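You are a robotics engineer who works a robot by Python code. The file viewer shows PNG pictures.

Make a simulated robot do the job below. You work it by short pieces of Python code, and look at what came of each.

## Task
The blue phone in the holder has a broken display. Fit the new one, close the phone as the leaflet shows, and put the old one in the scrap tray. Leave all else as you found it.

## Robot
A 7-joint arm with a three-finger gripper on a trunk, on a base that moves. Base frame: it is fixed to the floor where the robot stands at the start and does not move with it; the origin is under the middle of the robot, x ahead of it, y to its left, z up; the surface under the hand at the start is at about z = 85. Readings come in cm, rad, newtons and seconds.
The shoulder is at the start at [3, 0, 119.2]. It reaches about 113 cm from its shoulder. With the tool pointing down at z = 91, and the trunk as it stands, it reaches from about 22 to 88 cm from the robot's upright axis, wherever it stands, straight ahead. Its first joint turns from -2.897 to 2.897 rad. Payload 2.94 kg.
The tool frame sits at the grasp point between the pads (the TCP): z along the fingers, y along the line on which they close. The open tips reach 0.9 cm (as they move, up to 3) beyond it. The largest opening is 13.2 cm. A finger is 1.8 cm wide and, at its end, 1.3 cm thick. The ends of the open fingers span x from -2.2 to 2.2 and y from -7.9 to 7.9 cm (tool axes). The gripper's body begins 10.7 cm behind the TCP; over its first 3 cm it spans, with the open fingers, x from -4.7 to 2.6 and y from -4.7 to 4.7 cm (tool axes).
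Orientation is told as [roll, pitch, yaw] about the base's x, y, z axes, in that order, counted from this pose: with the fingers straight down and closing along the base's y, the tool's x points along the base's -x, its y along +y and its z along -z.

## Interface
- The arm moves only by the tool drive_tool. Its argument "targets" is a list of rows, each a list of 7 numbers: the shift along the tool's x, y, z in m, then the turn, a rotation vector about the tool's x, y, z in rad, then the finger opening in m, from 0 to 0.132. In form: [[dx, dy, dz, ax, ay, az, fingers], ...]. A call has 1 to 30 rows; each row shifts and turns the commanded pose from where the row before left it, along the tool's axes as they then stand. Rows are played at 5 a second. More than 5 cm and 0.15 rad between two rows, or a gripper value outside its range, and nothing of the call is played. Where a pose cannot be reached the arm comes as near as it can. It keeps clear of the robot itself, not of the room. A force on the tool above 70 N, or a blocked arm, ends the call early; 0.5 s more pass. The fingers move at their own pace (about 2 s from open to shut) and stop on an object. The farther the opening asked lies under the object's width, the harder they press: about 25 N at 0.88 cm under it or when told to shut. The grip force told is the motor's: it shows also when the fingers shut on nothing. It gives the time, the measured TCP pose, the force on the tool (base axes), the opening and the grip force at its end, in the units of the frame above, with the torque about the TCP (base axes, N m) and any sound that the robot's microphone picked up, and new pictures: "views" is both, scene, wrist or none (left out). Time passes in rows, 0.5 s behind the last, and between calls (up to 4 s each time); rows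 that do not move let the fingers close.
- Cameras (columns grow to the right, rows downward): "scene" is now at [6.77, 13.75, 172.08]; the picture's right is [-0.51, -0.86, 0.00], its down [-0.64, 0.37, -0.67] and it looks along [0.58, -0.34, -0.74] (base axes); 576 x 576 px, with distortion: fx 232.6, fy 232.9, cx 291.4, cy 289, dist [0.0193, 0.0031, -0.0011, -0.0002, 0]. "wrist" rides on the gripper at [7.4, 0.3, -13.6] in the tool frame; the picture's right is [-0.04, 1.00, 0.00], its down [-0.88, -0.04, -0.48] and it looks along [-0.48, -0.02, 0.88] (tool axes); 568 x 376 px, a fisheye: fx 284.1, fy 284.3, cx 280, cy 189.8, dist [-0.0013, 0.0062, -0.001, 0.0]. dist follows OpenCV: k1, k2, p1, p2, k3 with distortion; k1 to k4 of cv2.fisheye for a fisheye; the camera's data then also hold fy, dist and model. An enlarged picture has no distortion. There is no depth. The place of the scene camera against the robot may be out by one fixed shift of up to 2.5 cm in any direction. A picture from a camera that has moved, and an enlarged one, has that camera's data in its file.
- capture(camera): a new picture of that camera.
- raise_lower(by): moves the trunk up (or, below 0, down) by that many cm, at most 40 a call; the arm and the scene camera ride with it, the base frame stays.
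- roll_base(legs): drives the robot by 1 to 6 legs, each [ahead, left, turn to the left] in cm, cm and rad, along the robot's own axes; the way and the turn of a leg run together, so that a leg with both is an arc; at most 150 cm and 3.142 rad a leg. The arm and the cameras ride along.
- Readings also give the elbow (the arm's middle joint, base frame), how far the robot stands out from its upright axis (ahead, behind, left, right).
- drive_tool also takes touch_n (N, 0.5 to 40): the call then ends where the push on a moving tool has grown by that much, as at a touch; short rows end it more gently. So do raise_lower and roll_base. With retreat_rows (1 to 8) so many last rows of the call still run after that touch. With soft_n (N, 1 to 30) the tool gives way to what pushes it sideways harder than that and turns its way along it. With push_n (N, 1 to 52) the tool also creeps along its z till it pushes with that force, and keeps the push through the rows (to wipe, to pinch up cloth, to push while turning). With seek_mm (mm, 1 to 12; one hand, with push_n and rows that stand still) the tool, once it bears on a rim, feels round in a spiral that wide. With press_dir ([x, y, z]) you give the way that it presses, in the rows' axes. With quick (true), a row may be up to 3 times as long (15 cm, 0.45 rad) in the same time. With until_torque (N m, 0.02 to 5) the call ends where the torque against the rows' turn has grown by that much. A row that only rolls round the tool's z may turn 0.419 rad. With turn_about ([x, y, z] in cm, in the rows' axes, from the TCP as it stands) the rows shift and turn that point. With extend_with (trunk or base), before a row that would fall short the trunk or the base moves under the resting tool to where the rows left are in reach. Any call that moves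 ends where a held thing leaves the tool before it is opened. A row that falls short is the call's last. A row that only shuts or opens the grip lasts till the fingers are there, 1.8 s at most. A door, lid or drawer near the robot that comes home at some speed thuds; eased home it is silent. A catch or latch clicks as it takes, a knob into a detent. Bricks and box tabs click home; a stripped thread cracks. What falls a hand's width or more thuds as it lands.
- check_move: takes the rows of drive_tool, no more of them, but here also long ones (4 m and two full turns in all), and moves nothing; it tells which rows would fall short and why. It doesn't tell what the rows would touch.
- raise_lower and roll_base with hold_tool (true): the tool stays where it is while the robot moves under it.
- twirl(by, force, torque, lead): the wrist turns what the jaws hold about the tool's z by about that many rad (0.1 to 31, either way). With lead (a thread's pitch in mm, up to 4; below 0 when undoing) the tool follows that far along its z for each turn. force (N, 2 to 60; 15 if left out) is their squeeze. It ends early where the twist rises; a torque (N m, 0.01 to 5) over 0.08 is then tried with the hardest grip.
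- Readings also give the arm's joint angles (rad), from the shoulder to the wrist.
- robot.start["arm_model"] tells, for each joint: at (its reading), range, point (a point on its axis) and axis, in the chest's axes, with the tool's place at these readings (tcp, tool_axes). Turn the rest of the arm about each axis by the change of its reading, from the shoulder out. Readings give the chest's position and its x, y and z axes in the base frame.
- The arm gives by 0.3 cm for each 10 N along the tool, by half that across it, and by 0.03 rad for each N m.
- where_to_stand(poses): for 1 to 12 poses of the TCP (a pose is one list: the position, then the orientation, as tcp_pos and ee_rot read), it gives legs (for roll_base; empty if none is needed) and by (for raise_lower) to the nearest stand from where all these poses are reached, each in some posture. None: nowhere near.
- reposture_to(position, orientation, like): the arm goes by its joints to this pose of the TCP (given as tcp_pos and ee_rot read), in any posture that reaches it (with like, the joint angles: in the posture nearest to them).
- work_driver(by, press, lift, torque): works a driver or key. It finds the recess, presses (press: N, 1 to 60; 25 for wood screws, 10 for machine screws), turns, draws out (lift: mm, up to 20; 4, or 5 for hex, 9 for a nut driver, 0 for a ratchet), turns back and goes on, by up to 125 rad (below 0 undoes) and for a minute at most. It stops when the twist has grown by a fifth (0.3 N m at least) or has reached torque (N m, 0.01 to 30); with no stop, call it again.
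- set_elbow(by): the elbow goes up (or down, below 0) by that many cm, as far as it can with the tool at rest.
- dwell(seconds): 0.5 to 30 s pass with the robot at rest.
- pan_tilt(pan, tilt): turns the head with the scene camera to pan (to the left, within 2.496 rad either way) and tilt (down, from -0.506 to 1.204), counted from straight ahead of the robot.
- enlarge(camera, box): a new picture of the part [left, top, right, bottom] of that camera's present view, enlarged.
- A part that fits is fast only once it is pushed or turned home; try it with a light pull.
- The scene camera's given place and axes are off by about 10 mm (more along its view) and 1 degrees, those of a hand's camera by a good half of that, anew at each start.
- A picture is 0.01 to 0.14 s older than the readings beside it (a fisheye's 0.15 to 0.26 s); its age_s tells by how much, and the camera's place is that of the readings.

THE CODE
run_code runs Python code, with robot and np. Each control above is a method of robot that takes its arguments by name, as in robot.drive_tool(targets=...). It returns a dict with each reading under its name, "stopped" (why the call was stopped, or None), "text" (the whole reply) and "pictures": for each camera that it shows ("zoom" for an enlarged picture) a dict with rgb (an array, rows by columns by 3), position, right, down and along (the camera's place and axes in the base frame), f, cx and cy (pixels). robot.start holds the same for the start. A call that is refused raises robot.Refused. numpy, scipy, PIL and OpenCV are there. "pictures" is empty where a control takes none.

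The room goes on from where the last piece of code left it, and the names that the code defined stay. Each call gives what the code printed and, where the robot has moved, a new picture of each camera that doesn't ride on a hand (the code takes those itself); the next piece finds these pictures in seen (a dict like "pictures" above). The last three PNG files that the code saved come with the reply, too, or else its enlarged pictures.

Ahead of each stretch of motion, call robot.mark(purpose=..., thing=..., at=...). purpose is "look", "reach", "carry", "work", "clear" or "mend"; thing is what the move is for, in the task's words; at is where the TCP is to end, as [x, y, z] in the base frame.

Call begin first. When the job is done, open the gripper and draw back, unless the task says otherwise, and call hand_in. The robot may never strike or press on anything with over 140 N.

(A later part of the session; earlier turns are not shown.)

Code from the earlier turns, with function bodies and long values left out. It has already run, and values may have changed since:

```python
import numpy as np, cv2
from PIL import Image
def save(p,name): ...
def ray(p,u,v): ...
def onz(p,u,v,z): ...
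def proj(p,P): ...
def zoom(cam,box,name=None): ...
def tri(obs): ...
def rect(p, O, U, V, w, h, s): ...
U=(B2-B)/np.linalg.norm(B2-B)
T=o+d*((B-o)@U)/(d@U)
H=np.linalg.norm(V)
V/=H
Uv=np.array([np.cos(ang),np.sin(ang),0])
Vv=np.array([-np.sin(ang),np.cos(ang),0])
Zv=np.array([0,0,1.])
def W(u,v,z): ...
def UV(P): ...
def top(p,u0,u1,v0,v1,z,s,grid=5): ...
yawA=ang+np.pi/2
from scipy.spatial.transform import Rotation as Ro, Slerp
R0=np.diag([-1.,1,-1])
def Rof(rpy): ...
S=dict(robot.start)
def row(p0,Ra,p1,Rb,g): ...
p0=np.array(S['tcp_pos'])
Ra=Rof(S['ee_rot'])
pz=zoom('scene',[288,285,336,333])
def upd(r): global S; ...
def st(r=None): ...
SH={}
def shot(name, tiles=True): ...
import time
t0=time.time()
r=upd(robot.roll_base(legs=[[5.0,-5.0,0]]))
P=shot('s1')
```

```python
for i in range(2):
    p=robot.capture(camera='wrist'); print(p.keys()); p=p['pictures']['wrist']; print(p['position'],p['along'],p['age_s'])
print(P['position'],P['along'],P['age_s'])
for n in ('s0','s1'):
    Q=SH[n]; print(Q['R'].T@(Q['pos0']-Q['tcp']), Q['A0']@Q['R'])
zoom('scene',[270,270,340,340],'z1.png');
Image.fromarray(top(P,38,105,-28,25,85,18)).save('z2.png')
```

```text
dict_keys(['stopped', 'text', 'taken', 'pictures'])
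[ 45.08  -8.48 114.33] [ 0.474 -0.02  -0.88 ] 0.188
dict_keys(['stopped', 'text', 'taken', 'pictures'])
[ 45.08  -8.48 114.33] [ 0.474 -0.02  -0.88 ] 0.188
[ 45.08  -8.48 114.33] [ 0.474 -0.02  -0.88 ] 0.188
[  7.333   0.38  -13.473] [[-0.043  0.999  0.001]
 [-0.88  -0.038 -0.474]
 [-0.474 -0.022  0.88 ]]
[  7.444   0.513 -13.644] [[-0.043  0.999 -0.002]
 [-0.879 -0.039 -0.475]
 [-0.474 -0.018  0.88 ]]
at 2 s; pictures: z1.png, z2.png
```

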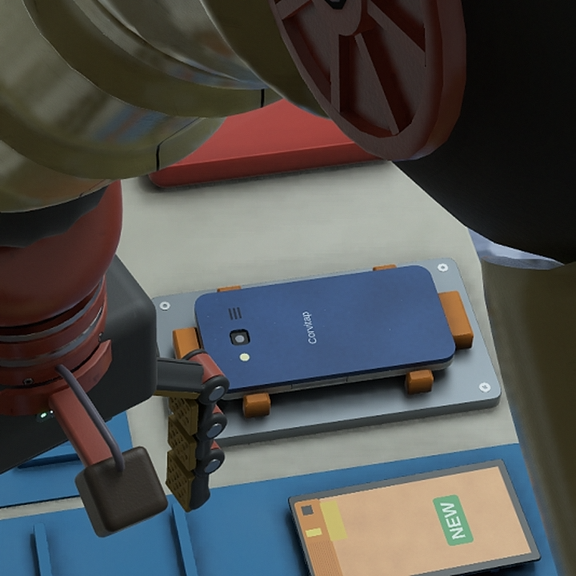

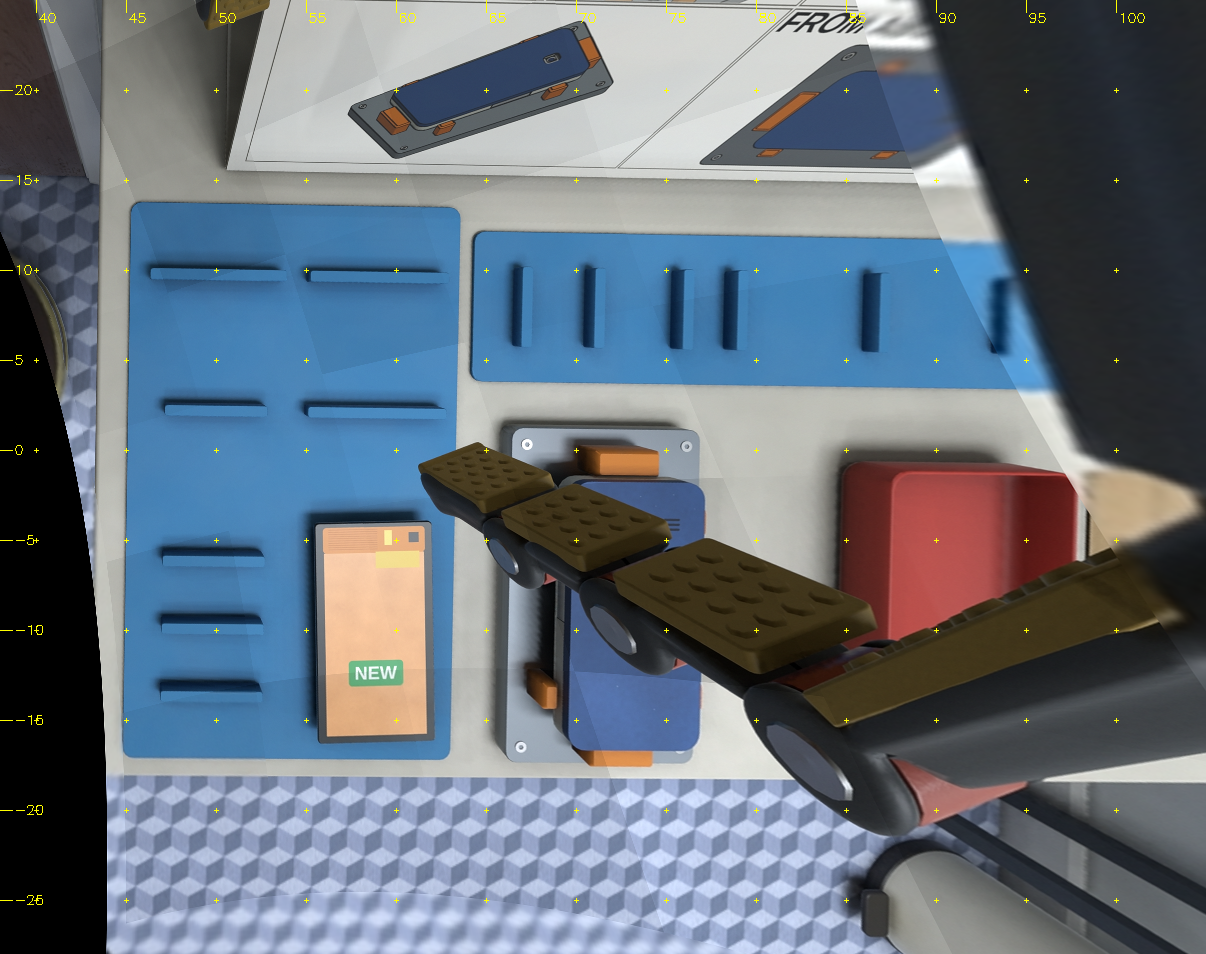

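```python
C=dict(p=np.array(S['tcp_pos'],float),R=Rof([0,0,-0.001]),g=13.2)
LOG=[]
def Ryaw(dy=0,roll=0,pitch=0): return Rof([roll,pitch,yawA+dy])
def plan(wps,R1=None,g=None,v=3.0,w=0.13,blend=2.0,nmin=2,gspan=(0,1),rspan=(0,1),ease=True):
    pts=[C['p']]+[np.array(x,float) for x in wps]
    R1=C['R'] if R1 is None else R1; g=C['g'] if g is None else g
    dense=[pts[0]]
    for i in range(1,len(pts)-1):
        a,b,c=pts[i-1],pts[i],pts[i+1]
        la,lc=np.linalg.norm(a-b),np.linalg.norm(c-b)
        pa=b+(a-b)/la*min(blend,la/2); pc=b+(c-b)/lc*min(blend,lc/2)
        for t in np.linspace(0,1,12): dense.append((1-t)**2*pa+2*t*(1-t)*b+t*t*pc)
    dense.append(pts[-1]); dense=np.array(dense)
    s=np.r_[0,np.cumsum(np.linalg.norm(np.diff(dense,axis=0),axis=1))]; L=s[-1]
    rv=Ro.from_matrix(C['R'].T@R1).as_rotvec(); an=np.linalg.norm(rv)/(rspan[1]-rspan[0])
    k=1.35 if ease else 1
    n=int(max(nmin,np.ceil(k*L/v),np.ceil(k*an/w)))
    tt=np.linspace(0,1,401); vel=np.minimum(1,np.minimum(tt,1-tt)/0.25) if ease else np.ones(401)
    cum=np.r_[0,np.cumsum((vel[1:]+vel[:-1])/2)]; cum/=cum[-1]
    out=[]
    for i in range(1,n+1):
        f=np.interp(i/n,tt,cum)
        p=np.array([np.interp(f*L,s,dense[:,j]) for j in range(3)]) if L>1e-9 else dense[-1]
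        fr=np.clip((f-rspan[0])/(rspan[1]-rspan[0]),0,1)
        gg=g if f>gspan[0] else C['g']
        out.append((p,C['R']@Ro.from_rotvec(rv*fr).as_matrix(),gg))
    return out
def play(poses,still=0,**kw):
    rows=[]; p,Rr=C['p'],C['R']
    for q,Rq,g in poses:
        rows.append([float(x) for x in row(p,Rr,q,Rq,g)]); p,Rr=q,Rq
    rows+= [[0,0,0,0,0,0,g/100]]*still
    r=upd(robot.drive_tool(targets=rows,**kw))
    C.update(p=np.array(p),R=Rr,g=g)
    st(r); print('   cmd',UV(C['p']),'meas-cmd',UV(np.array(r['tcp_pos'])-C['p']))
    LOG.append((r['t'],C['p'].copy(),C['R'].copy(),{k:v for k,v in r.items() if k!='pictures'}))
    return r
def go(wps,R1=None,g=None,still=0,kw={},**pk): return play(plan(wps,R1,g,**pk),still,**kw)
def mark(pur,thing,at): robot.mark(purpose=pur,thing=thing,at=[round(float(x),2) for x in at])
tgt=W(70.1,-7.5,97)
mark('reach','back cover of the blue phone',W(70.1,-7.5,89.7))
r=go([tgt],Ryaw(-0.012),8.4,still=1)
P=shot('s2')
```

```text
t 5.5 uv [70.107 -7.382 97.22 ] rot [ 0.002 -0.002 -0.016] F [0.2, 0.5, 0.0] T [-0.04, -0.02, 0.02] g 8.44 0.1 stop None
   > joints allow a turn about the tool's z of: [4.538, -1.222]
   cmd [70.1 -7.5 97. ] meas-cmd [0.007 0.118 0.22 ]
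at 5 s; pictures: scene, w.png
```

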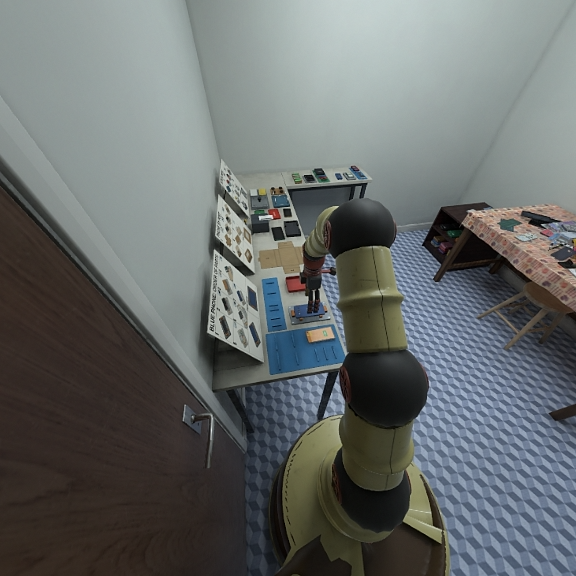

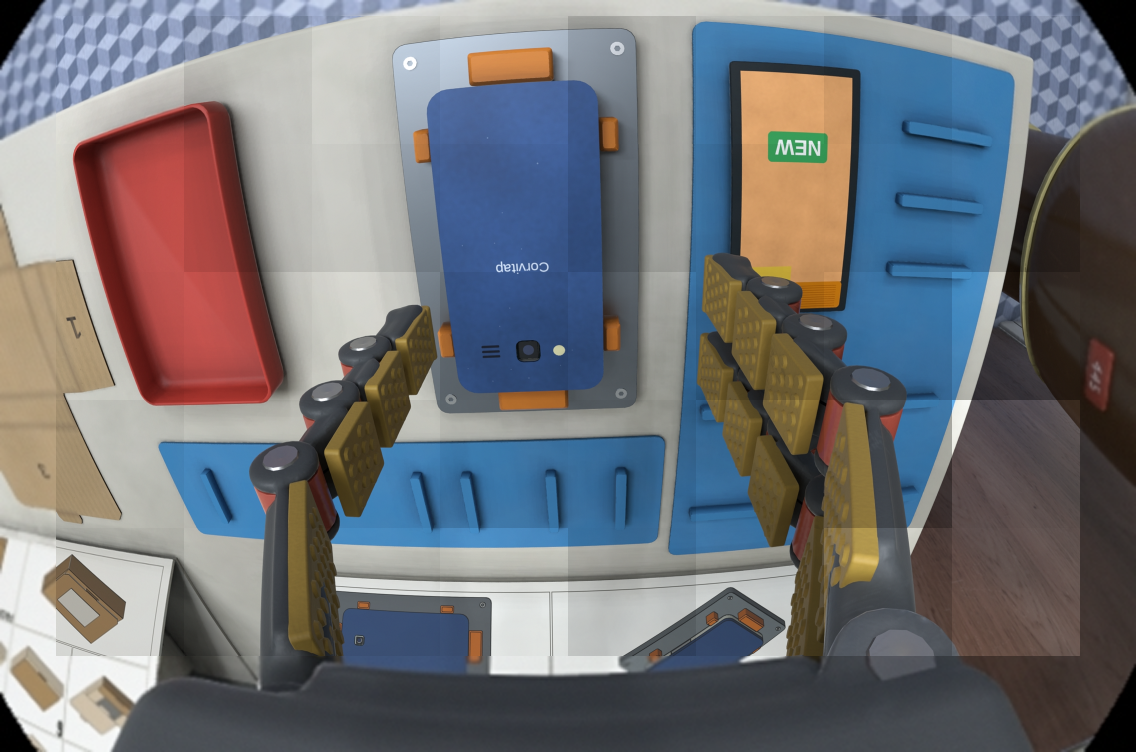

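```python
Image.fromarray(top(P,42,100,-20,18,85,22)).save('z1.png')
sc=seen['scene']; print(sc['position'])
sh=np.array(sc['position'])-np.array([6.77,13.75,172.08]); print(sh)
lz=[zoom('scene',b) for b in ([195,245,291,341],[195,275,291,371])]
r1=rect(lz[0],T,U,V,44,H,32); r2=rect(lz[1],T,U,V,44,H,32)
Image.fromarray(np.where(r1.sum(2,keepdims=True)>0,r1,r2)).save('z2.png')
sz2=zoom('scene',[280,275,344,339],'z3.png')
Q=P; print(Q['R'].T@(Q['pos0']-Q['tcp']), Q['A0']@Q['R'])
```

```text
[ 11.93   8.47 172.1 ]
[ 5.16 -5.28  0.02]
[  7.387   0.524 -13.534] [[-0.044  0.999  0.001]
 [-0.878 -0.038 -0.477]
 [-0.476 -0.022  0.879]]
at 5 s; pictures: z1.png, z2.png, z3.png
```

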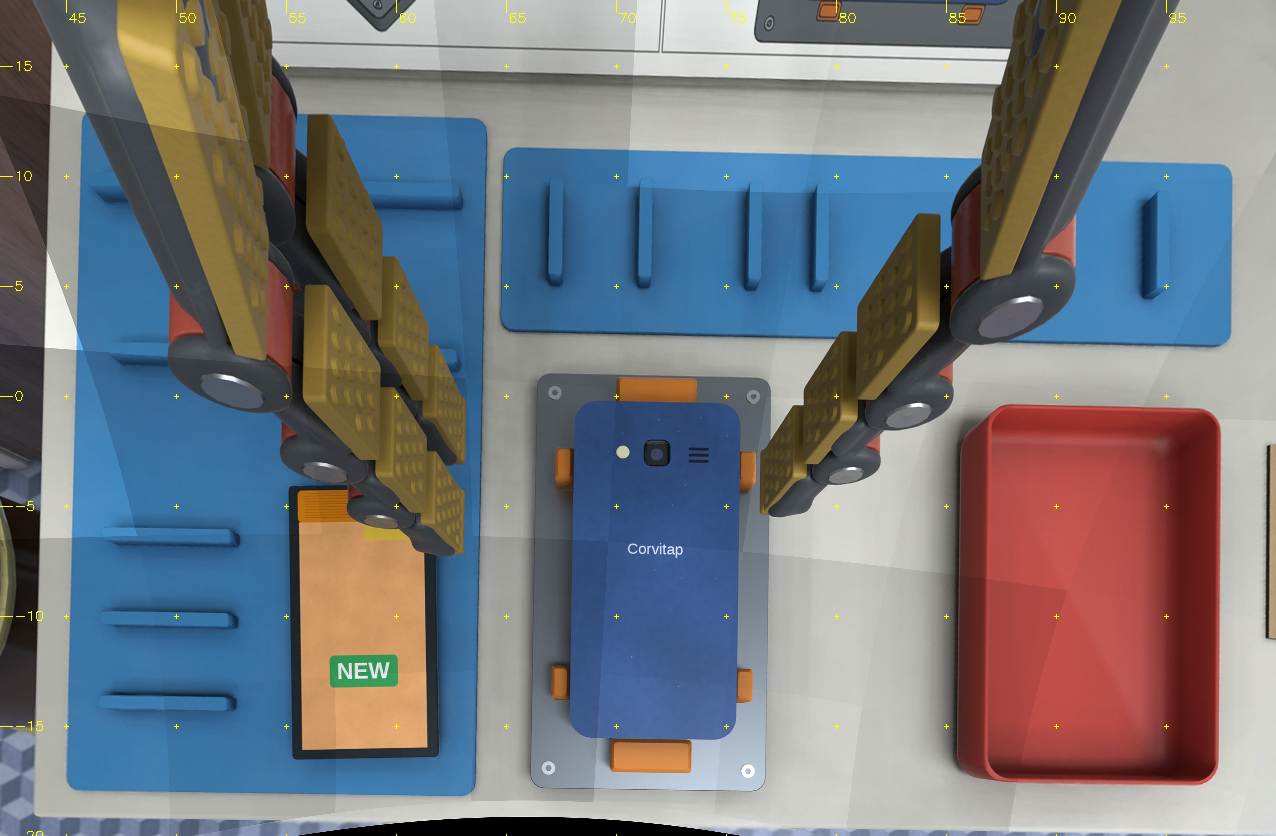

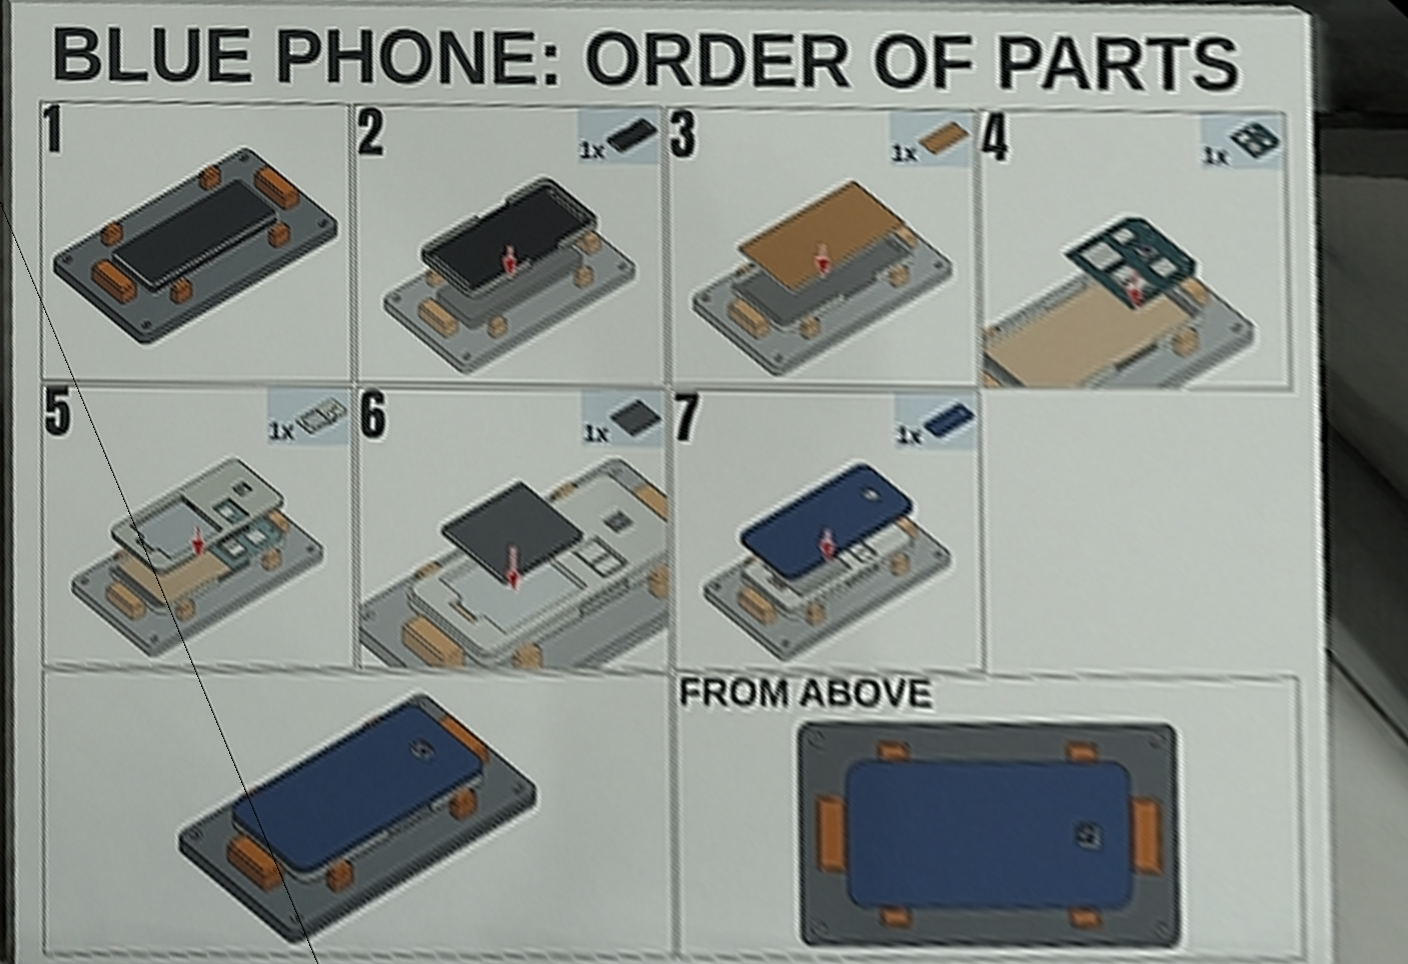

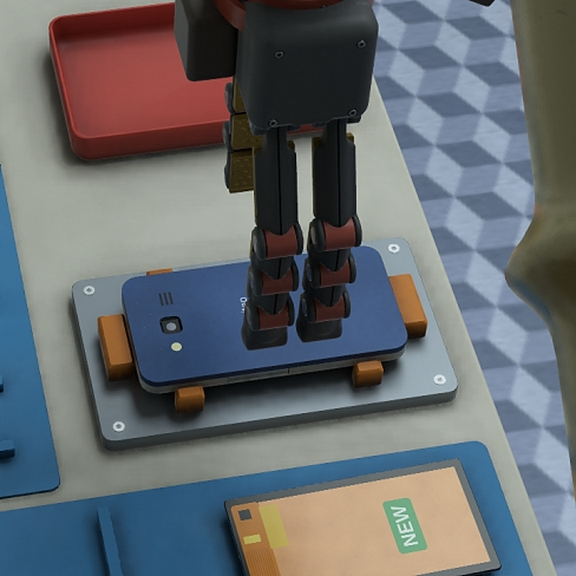

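```python
def crop(P,x0,y0,x1,y1,s=1.0,step=100,gam=1.0,pts=None):
    im=cv2.resize(P['rgb'][y0:y1,x0:x1],None,fx=s,fy=s,interpolation=cv2.INTER_CUBIC if s>=1 else cv2.INTER_AREA)
    im=(255*(im/255.)**gam).astype(np.uint8)
    for x in range(-(-x0//step)*step,x1,step):
        X=int(round((x-x0+.5)*s-.5)); cv2.line(im,(X,0),(X,8),(0,255,255),1); cv2.putText(im,str(x),(X+2,20),0,0.4,(0,255,255),1)
    for y in range(-(-y0//step)*step,y1,step):
        Y=int(round((y-y0+.5)*s-.5)); cv2.line(im,(0,Y),(8,Y),(0,255,255),1); cv2.putText(im,str(y),(10,Y+4),0,0.4,(0,255,255),1)
    if pts is not None:
        for x,y in pts: cv2.drawMarker(im,(int(round((x-x0+.5)*s-.5)),int(round((y-y0+.5)*s-.5))),(255,0,255),cv2.MARKER_CROSS,7,1)
    return im
def sv(im,n): Image.fromarray(im).save(n)
sv(np.hstack([crop(SH['s2'],900,720,1400,1700,1.2,gam=.8),crop(SH['s2'],2050,720,2550,1700,1.2,gam=.8)]),'z1.png')
sv(np.hstack([crop(SH['s0'],550,780,1100,1800,1.2,gam=.8),crop(SH['s0'],2320,780,2950,1800,1.2,gam=.8)]),'z2.png')
sv(cv2.resize(SH['s0']['rgb'],(1136,752),interpolation=cv2.INTER_AREA),'z3.png')
```

```text
at 5 s; pictures: z1.png, z2.png, z3.png
```

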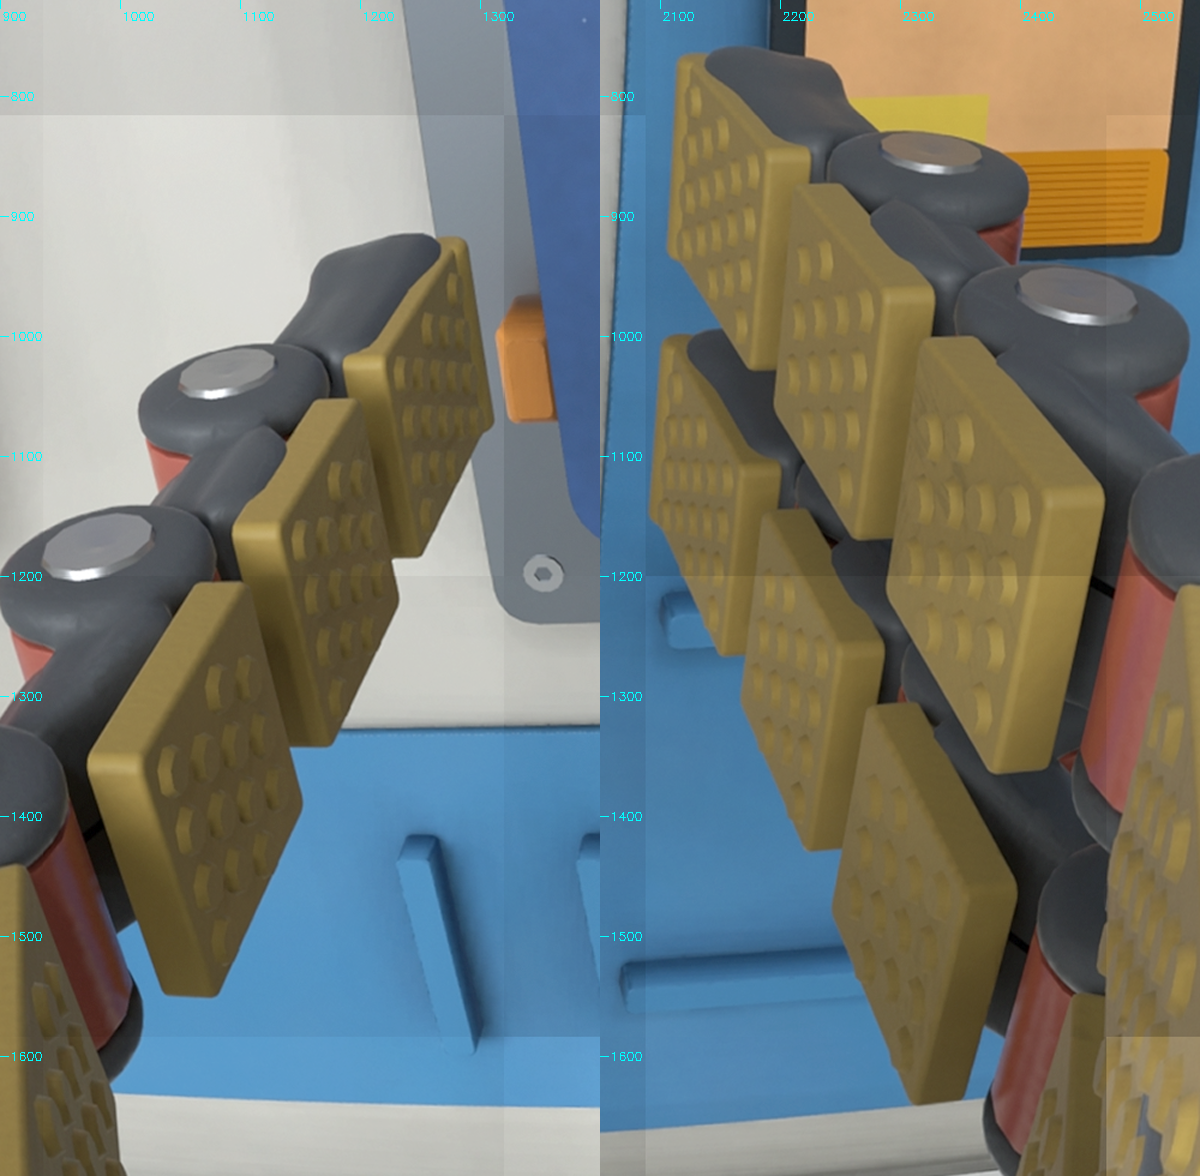

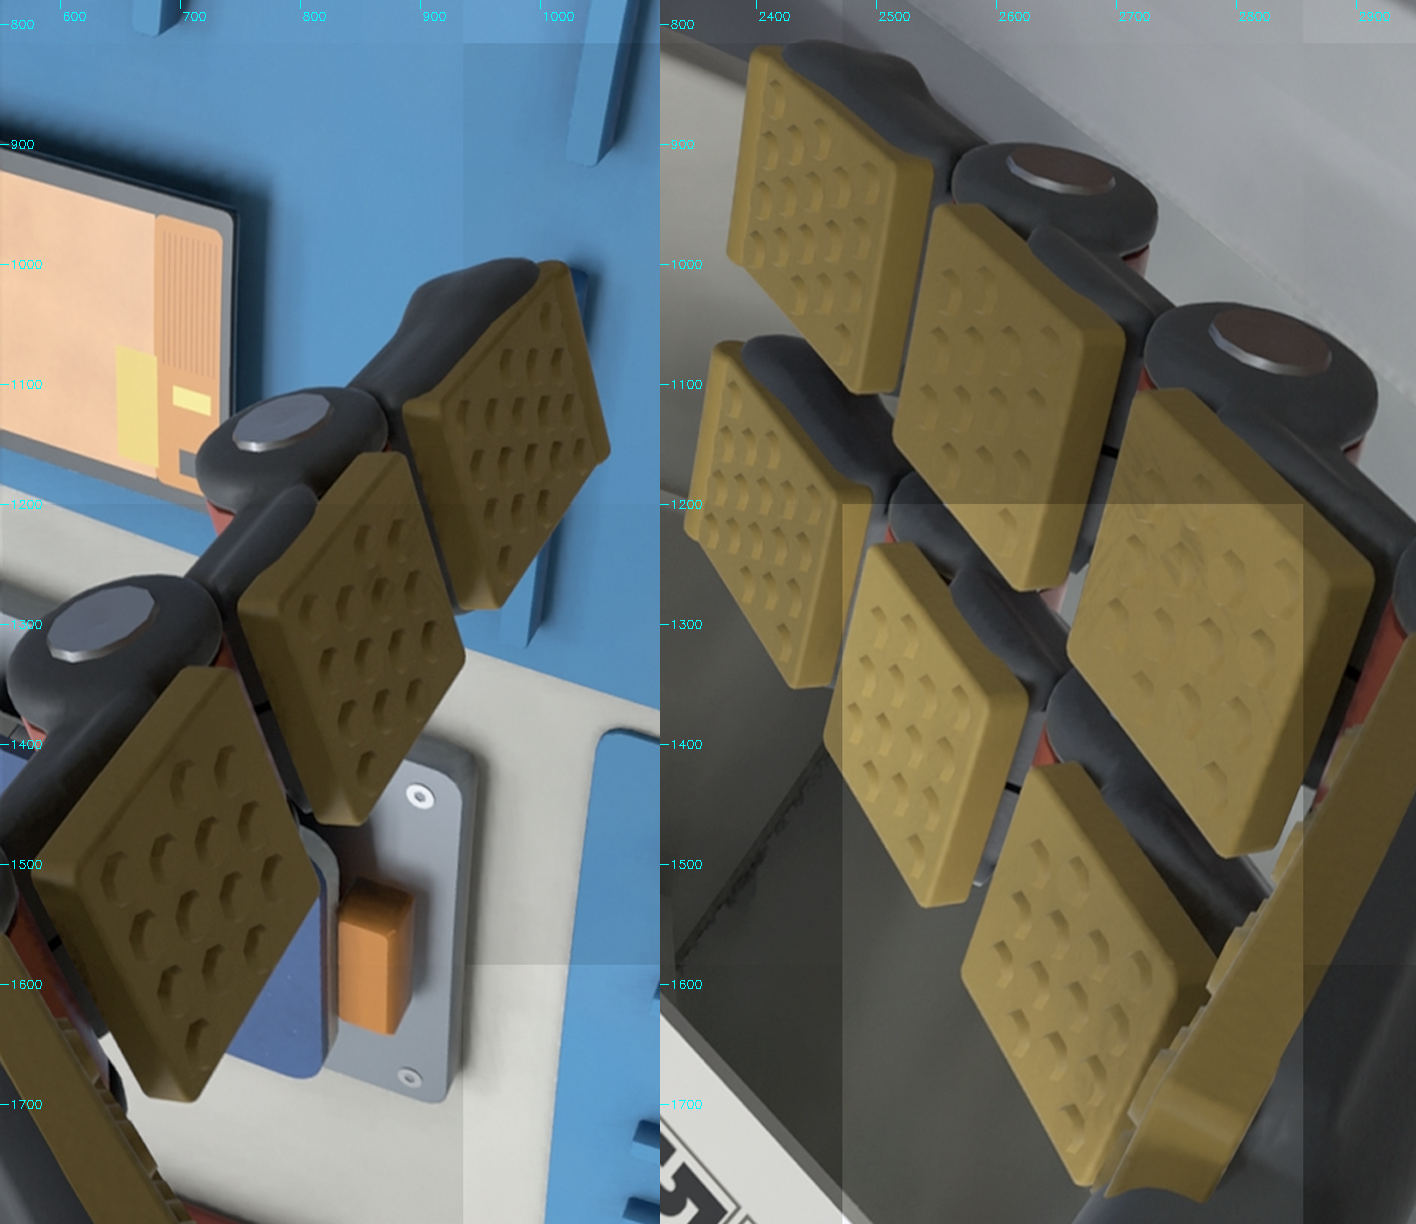

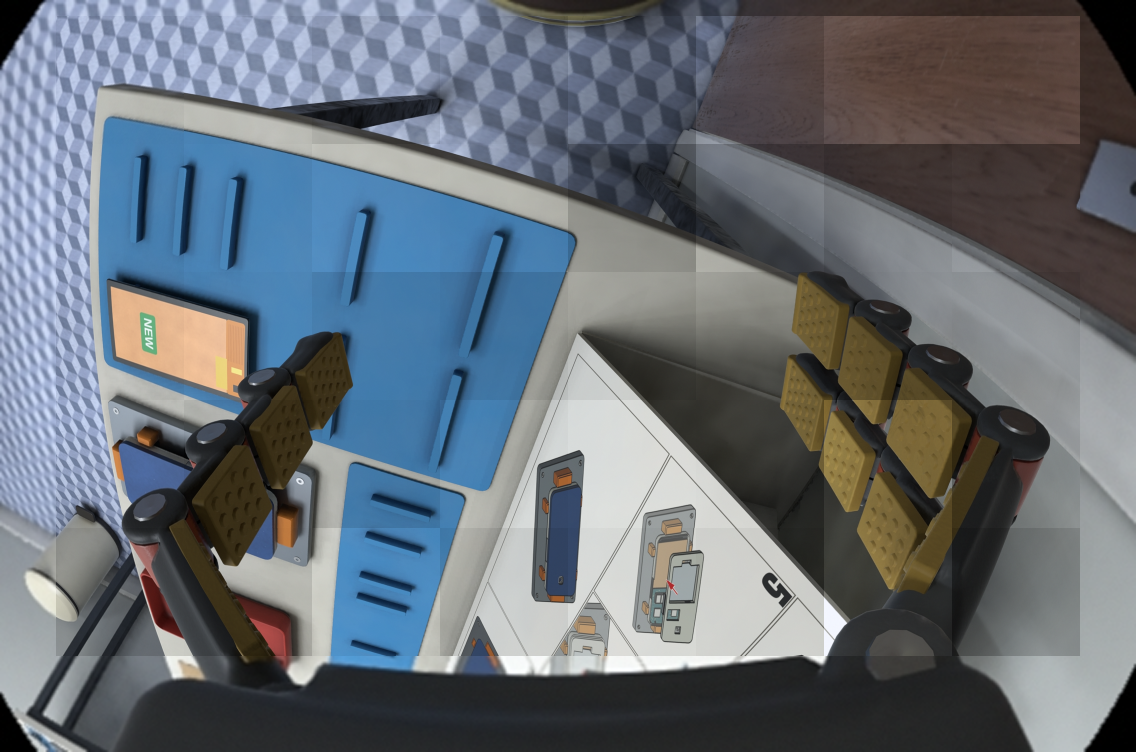

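```python
from scipy.optimize import least_squares
FO={8.44:[[(1287.5,918.3),(1311.7,1073.3),(2115,766.7),(2106.7,930),(2101.7,1001.7),(2090.8,1148.3)],
 [(1198.3,1053.3),(1232.5,1220.8),(2210.8,874.2),(2195.8,1059.2),(2185.8,1147.5),(2168.3,1303.3)],
 [(1104.2,1205.8),(1152.5,1390),(2316.7,1001.7),(2289.2,1214.2),(2273.3,1309.2),(2243.3,1476.7)]],
13.18:[[(1022.5,997.5),(1059.2,1159.2),(2396.7,817.5),(2375,992.5),(2365.8,1064.2),(2339.2,1220)],
 [(885.8,1156.7),(938.3,1329.2),(2548.3,950.8),(2513.3,1143.3),(2495,1233.3),(2456.7,1395)],
 [(743.3,1335.8),(817.5,1520),(2718.3,1105),(2658.3,1320),(2628.3,1418.3),(2570.8,1591.7)]]}
INTR={k:SH['s2'][k] for k in ('f','fy','cx','cy','dist','model')}
Anom=Ro.from_matrix(np.mean([SH[n]['A0']@SH[n]['R'] for n in SH],0)).as_matrix(); cnom=np.array([7.39,0.42,-13.56])
def cam(pos,A,rgb=None): return dict(INTR,position=np.array(pos),right=A[0],down=A[1],along=A[2],rgb=rgb)
def fres(he,x):
    c=cam(cnom+he[:3],Anom@Ro.from_rotvec(he[3:6]).as_matrix())
    dz,z1_,z2_,w0,w1,w2,y0,y1,y2,off=x; res=[]
    for g,obs in FO.items():
        zt=0.9+(dz if g<13 else 0)
        for o,z,w_,y in zip(obs,(0,z1_,z2_),(w0,w1,w2),(y0,y1,y2)):
            Y=g/2+y; Z=zt+z
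            X=[(w_,-Y,Z),(-w_,-Y,Z),(off+w_,Y,Z),(off-w_,Y,Z),(-off+w_,Y,Z),(-off-w_,Y,Z)]
            res.append((proj(c,X)-np.array(o)).ravel())
    return np.concatenate(res)
x0=np.r_[np.zeros(6),1,-2,-4.5,.9,.9,.9,0,0,0,1.3]
f=least_squares(lambda x:fres(x[:6],x[6:]),x0); print(f.x,np.std(f.fun)); print(np.sqrt(np.diag(np.linalg.inv(f.jac.T@f.jac)))*np.std(f.fun))
HE=f.x[:6].copy(); FX=f.x[6:].copy()
def toolcam(P=None,he=None):
    he=HE if he is None else he
    return cam(cnom+he[:3],Anom@Ro.from_rotvec(he[3:6]).as_matrix(),None if P is None else P['rgb'])
def wcam(P,tcp=None,R=None,he=None):
    t=toolcam(P,he); tcp=P['tcp'] if tcp is None else tcp; R=P['R'] if R is None else R
    return cam(tcp+R@t['position'],np.stack([t['right'],t['down'],t['along']])@R.T,P['rgb'])
sv(np.hstack([top(wcam(SH[n]),53,78,-18,3,85.8,26,1) for n in ('s0','s1','s2')]),'z1.png')
```

```text
[-0.396 -0.135 -0.007 -0.009  0.008 -0.003  1.7   -3.106 -5.7    0.898
  0.86   0.862  0.015  0.141  0.204  1.296] 0.7998358683138402
[0.014 0.012 0.032 0.001 0.001 0.    0.007 0.013 0.019 0.003 0.002 0.002
 0.01  0.008 0.007 0.002]
at 5 s; pictures: z1.png
```

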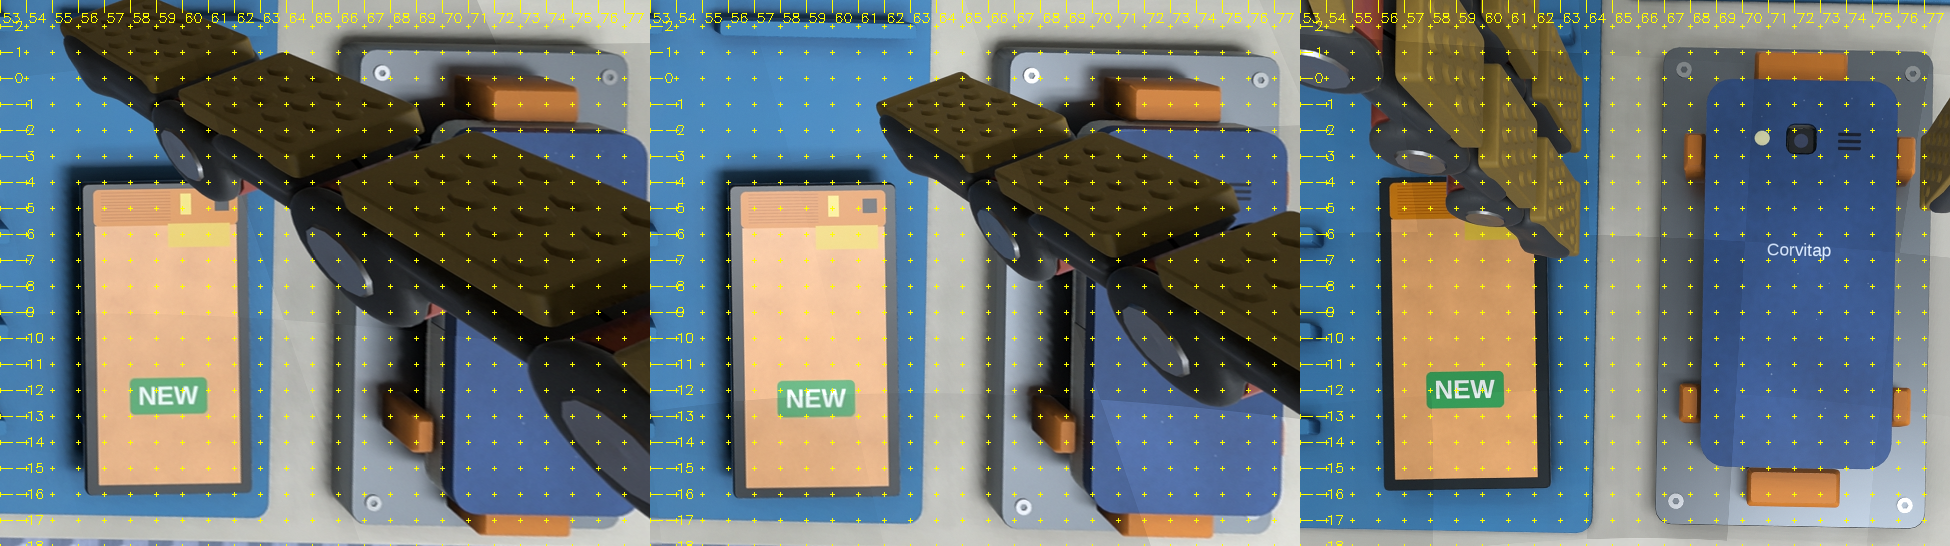

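```python
from scipy.ndimage import map_coordinates, gaussian_filter
def ring(c,X,rad=0.29,search=0.7,s=120,dbg=None):
    h=search+0.45; O=np.array(X)-h*Uv+h*Vv
    im=rect(c,O,Uv,-Vv,2*h,2*h,s); g=gaussian_filter(im.astype(float).min(2),1.2)
    n=int(0.4*s); yy,xx=np.mgrid[-n:n+1,-n:n+1]; rr=np.hypot(xx,yy)/s
    tp=((rr<rad)&(rr>rad*0.45)).astype(np.float32)
    m=cv2.matchTemplate(g.astype(np.float32),tp,cv2.TM_CCOEFF_NORMED); _,sc_,_,loc=cv2.minMaxLoc(m)
    cx,cy=loc[0]+n,loc[1]+n
    th=np.linspace(0,2*np.pi,72,endpoint=False); rs=np.linspace(0.75*rad*s,1.3*rad*s,80)
    for it in range(2):
        pr=map_coordinates(g,[cy+np.sin(th)[:,None]*rs,cx+np.cos(th)[:,None]*rs],order=3)
        e=rs[np.argmin(np.gradient(pr,axis=1),1)]
        px,py=cx+np.cos(th)*e,cy+np.sin(th)*e
        ff=least_squares(lambda q:np.hypot(px-q[0],py-q[1])-q[2],[cx,cy,rad*s],loss='soft_l1',f_scale=.5); cx,cy,r_=ff.x
    Y=O+cx/s*Uv-cy/s*Vv
    return proj(c,Y)[0],Y,sc_,r_/s
SCR=[W(67.7,0.3,85.8),W(76.55,0.1,85.8),W(67.4,-16.3,85.8),W(76.25,-16.45,85.8)]
def screws(n,thr=0.7,verbose=True):
    P=SH[n]; c=wcam(P); P['scr']={}
    for i,X in enumerate(SCR):
        q=proj(c,X)[0]
        if not(60<q[0]<3350 and 30<q[1]<1960): continue
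        px,Y,sc_,r_=ring(c,X)
        if verbose: print(n,i,px,UV(Y),round(sc_,2),round(r_,3))
        if sc_>thr: P['scr'][i]=px
for n in SH: screws(n)
sv(np.hstack([top(wcam(SH[n]),67,77,-16.5,0,87.6,60,1) for n in ('s0','s1','s2')]),'z1.png')
sv(crop(SH['s1'],370,980,1130,1620,1.8,gam=.7),'z2.png')
```

```text
s0 0 [ 899.516 1443.52 ] [67.687  0.204 85.8  ] 0.93 0.295
s0 1 [ 890.855 1678.218] [76.444  0.043 85.8  ] 0.84 0.289
s0 2 [ 347.459 1232.805] [ 67.362 -16.345  85.8  ] 0.86 0.289
s0 3 [ 392.195 1469.289] [ 75.65  -16.273  85.8  ] 0.32 0.302
s1 0 [1038.105 1261.381] [67.665  0.108 85.8  ] 0.93 0.299
s1 1 [1002.878 1548.928] [76.481 -0.067 85.8  ] 0.88 0.296
s1 2 [ 409.352 1044.184] [ 67.358 -16.496  85.8  ] 0.91 0.296
s1 3 [ 423.643 1332.751] [ 76.18 -17.13  85.8 ] 0.37 0.311
s2 0 [1863.051 1180.567] [67.754  0.343 85.8  ] 0.95 0.296
s2 1 [1352.157 1198.143] [76.556  0.187 85.8  ] 0.92 0.295
s2 2 [1851.479  144.825] [ 67.44  -16.256  85.8  ] 0.96 0.295
s2 3 [1229.312  189.77 ] [ 76.247 -16.42   85.8  ] 0.95 0.296
at 5 s; pictures: z1.png, z2.png
```

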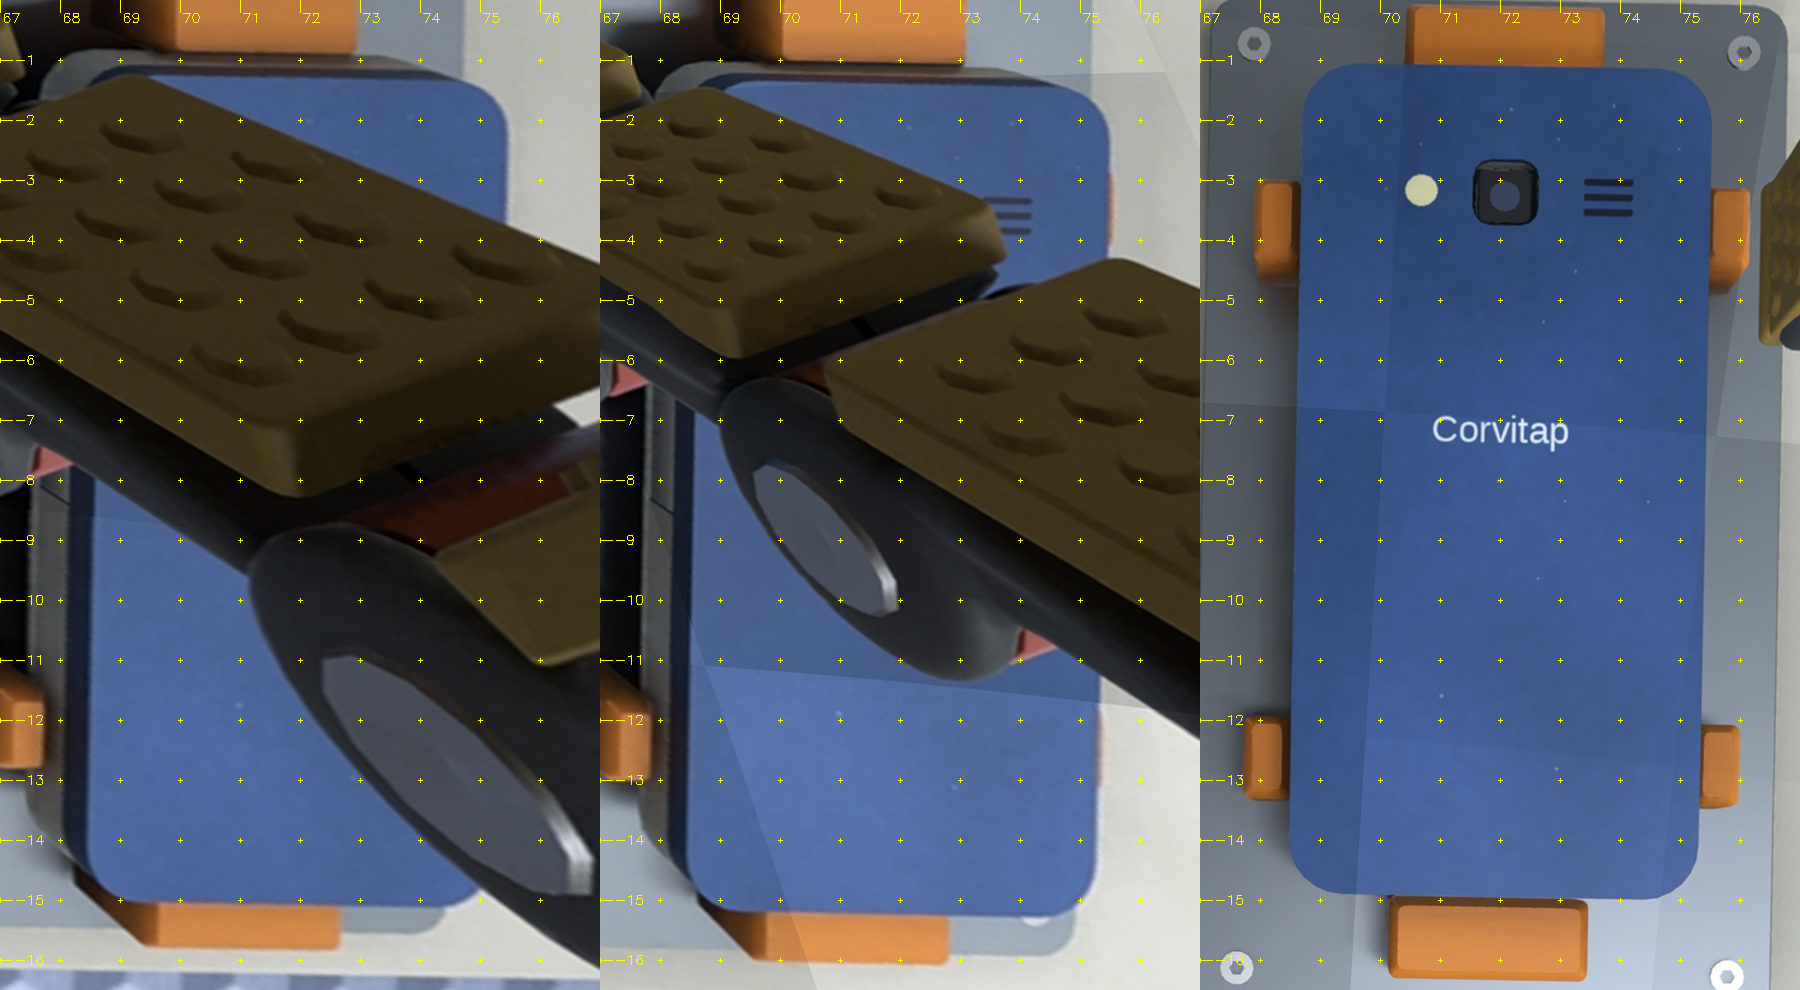

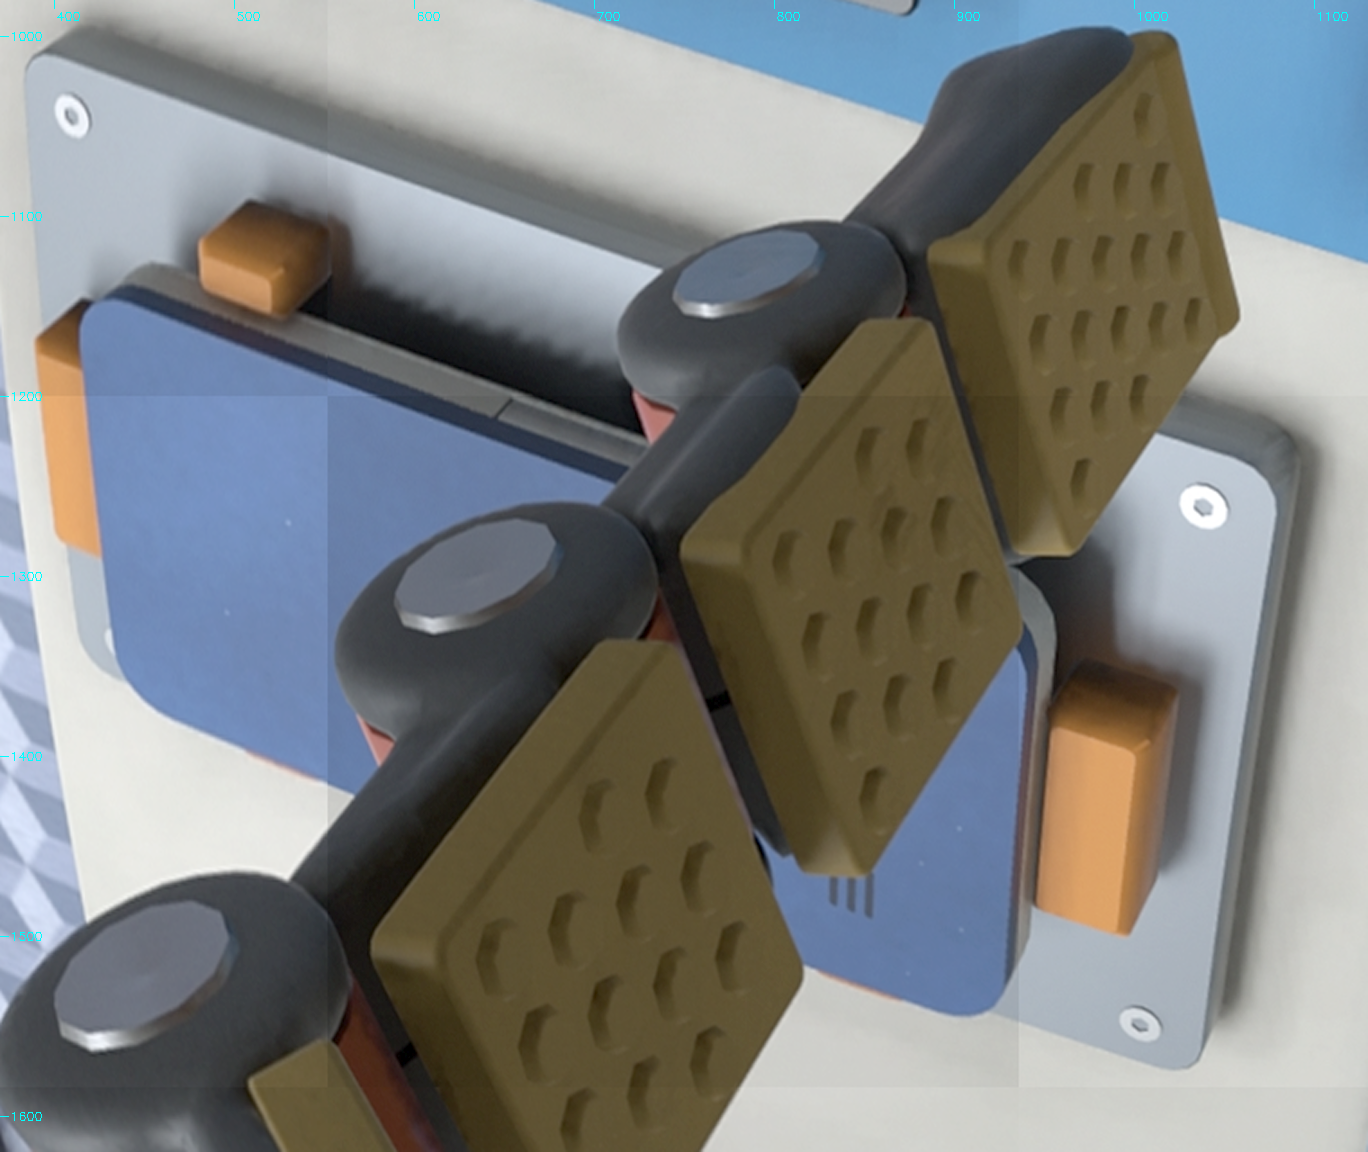

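```python
Hc=W(72.0,-8.037,0); ang=-0.355-0.0186
Uv=np.array([np.cos(ang),np.sin(ang),0]); Vv=np.array([-np.sin(ang),np.cos(ang),0]); yawA=ang+np.pi/2
def W(u,v,z): return Hc+u*Uv+v*Vv+z*Zv
def UV(P): P=np.array(P)-Hc; return np.array([P@Uv,P@Vv,P[2]])
def dUV(P): P=np.array(P); return np.array([P@Uv,P@Vv,P[2]])
def rpy(R): return Ro.from_matrix(Ro.from_euler('z',-yawA).as_matrix()@R@R0).as_euler('xyz')
def st(r=None):
    r=r or S
    print('t',r['t'],'uv',UV(r['tcp_pos']),'rot',rpy(Rof(r['ee_rot'])),'F',dUV(r['wrist_force']).round(1),'T',dUV(r['torque']).round(2),'g',r['gripper_width'],r['gripper_force'],'stop',r['stopped'])
    known=('t:','tcp_pos','ee_rot','wrist_force','torque','gripper_','joint angles','joints allow','elbow','trunk travel','robot x','stands out','chest ','head pan')
    for l in r['text'].split('\n'):
        if not l.startswith(known): print('   >',l)
def play(poses,still=0,**kw):
    rows=[]; p,Rr=C['p'],C['R']
    for q,Rq,g in poses:
        rows.append([float(x) for x in row(p,Rr,q,Rq,g)]); p,Rr=q,Rq
    rows+= [[0,0,0,0,0,0,g/100]]*still
    r=upd(robot.drive_tool(targets=rows,**kw))
    C.update(p=np.array(p),R=Rr,g=g)
    st(r); print('   cmd',UV(C['p']),rpy(C['R']),'meas-cmd',dUV(np.array(r['tcp_pos'])-C['p']))
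    LOG.append((r['t'],C['p'].copy(),C['R'].copy(),{k:v for k,v in r.items() if k!='pictures'}))
    return r
SCR=[W(-4.4,8.3,85.8),W(4.4,8.3,85.8),W(-4.4,-8.3,85.8),W(4.4,-8.3,85.8)]
def pnp(n,verbose=True,sp=0.1,sr=0.003):
    P=SH[n]; ids=sorted(P['scr'])
    def f(x):
        c=wcam(P,P['tcp']+x[:3],Ro.from_rotvec(x[3:]).as_matrix()@P['R'])
        return np.r_[((proj(c,[SCR[i] for i in ids])-[P['scr'][i] for i in ids])/0.4).ravel(),x[:3]/sp,x[3:]/sr]
    o=least_squares(f,np.zeros(6)); x=o.x
    P['tcpv']=P['tcp']+x[:3]; P['Rv']=Ro.from_rotvec(x[3:]).as_matrix()@P['R']; P['c']=wcam(P,P['tcpv'],P['Rv'])
    if verbose: print(n,'vis',UV(P['tcpv']),rpy(P['Rv']).round(4),'| meas',UV(P['tcp']),rpy(P['R']),'res px',np.abs(o.fun[:-6]).max().round(2)*.4)
    return P['c']
for n in SH: pnp(n)
sv(np.hstack([top(SH[n]['c'],-28,-7,-9,22,85.8,32,1) for n in ('s0','s1','s2')]),'z1.png')
sv(np.vstack([top(SH[n]['c'],-8,26,11,21,85.8,40,1) for n in ('s0','s1','s2')]),'z2.png')
```

```text
s0 vis [-26.44   20.522 100.771] [-0.001 -0.    -1.196] | meas [-26.407  20.381 100.73 ] [ 0.     0.001 -1.197] res px 0.164
s1 vis [-19.88   17.662 100.717] [-0.     0.002 -1.196] | meas [-19.957  17.463 100.68 ] [-0.002  0.001 -1.197] res px 0.23199999999999998
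s2 vis [-1.889  0.615 97.209] [ 0.003 -0.003  0.003] | meas [-1.905  0.62  97.22 ] [ 0.002 -0.002  0.003] res px 0.096
at 5 s; pictures: z2.png
```

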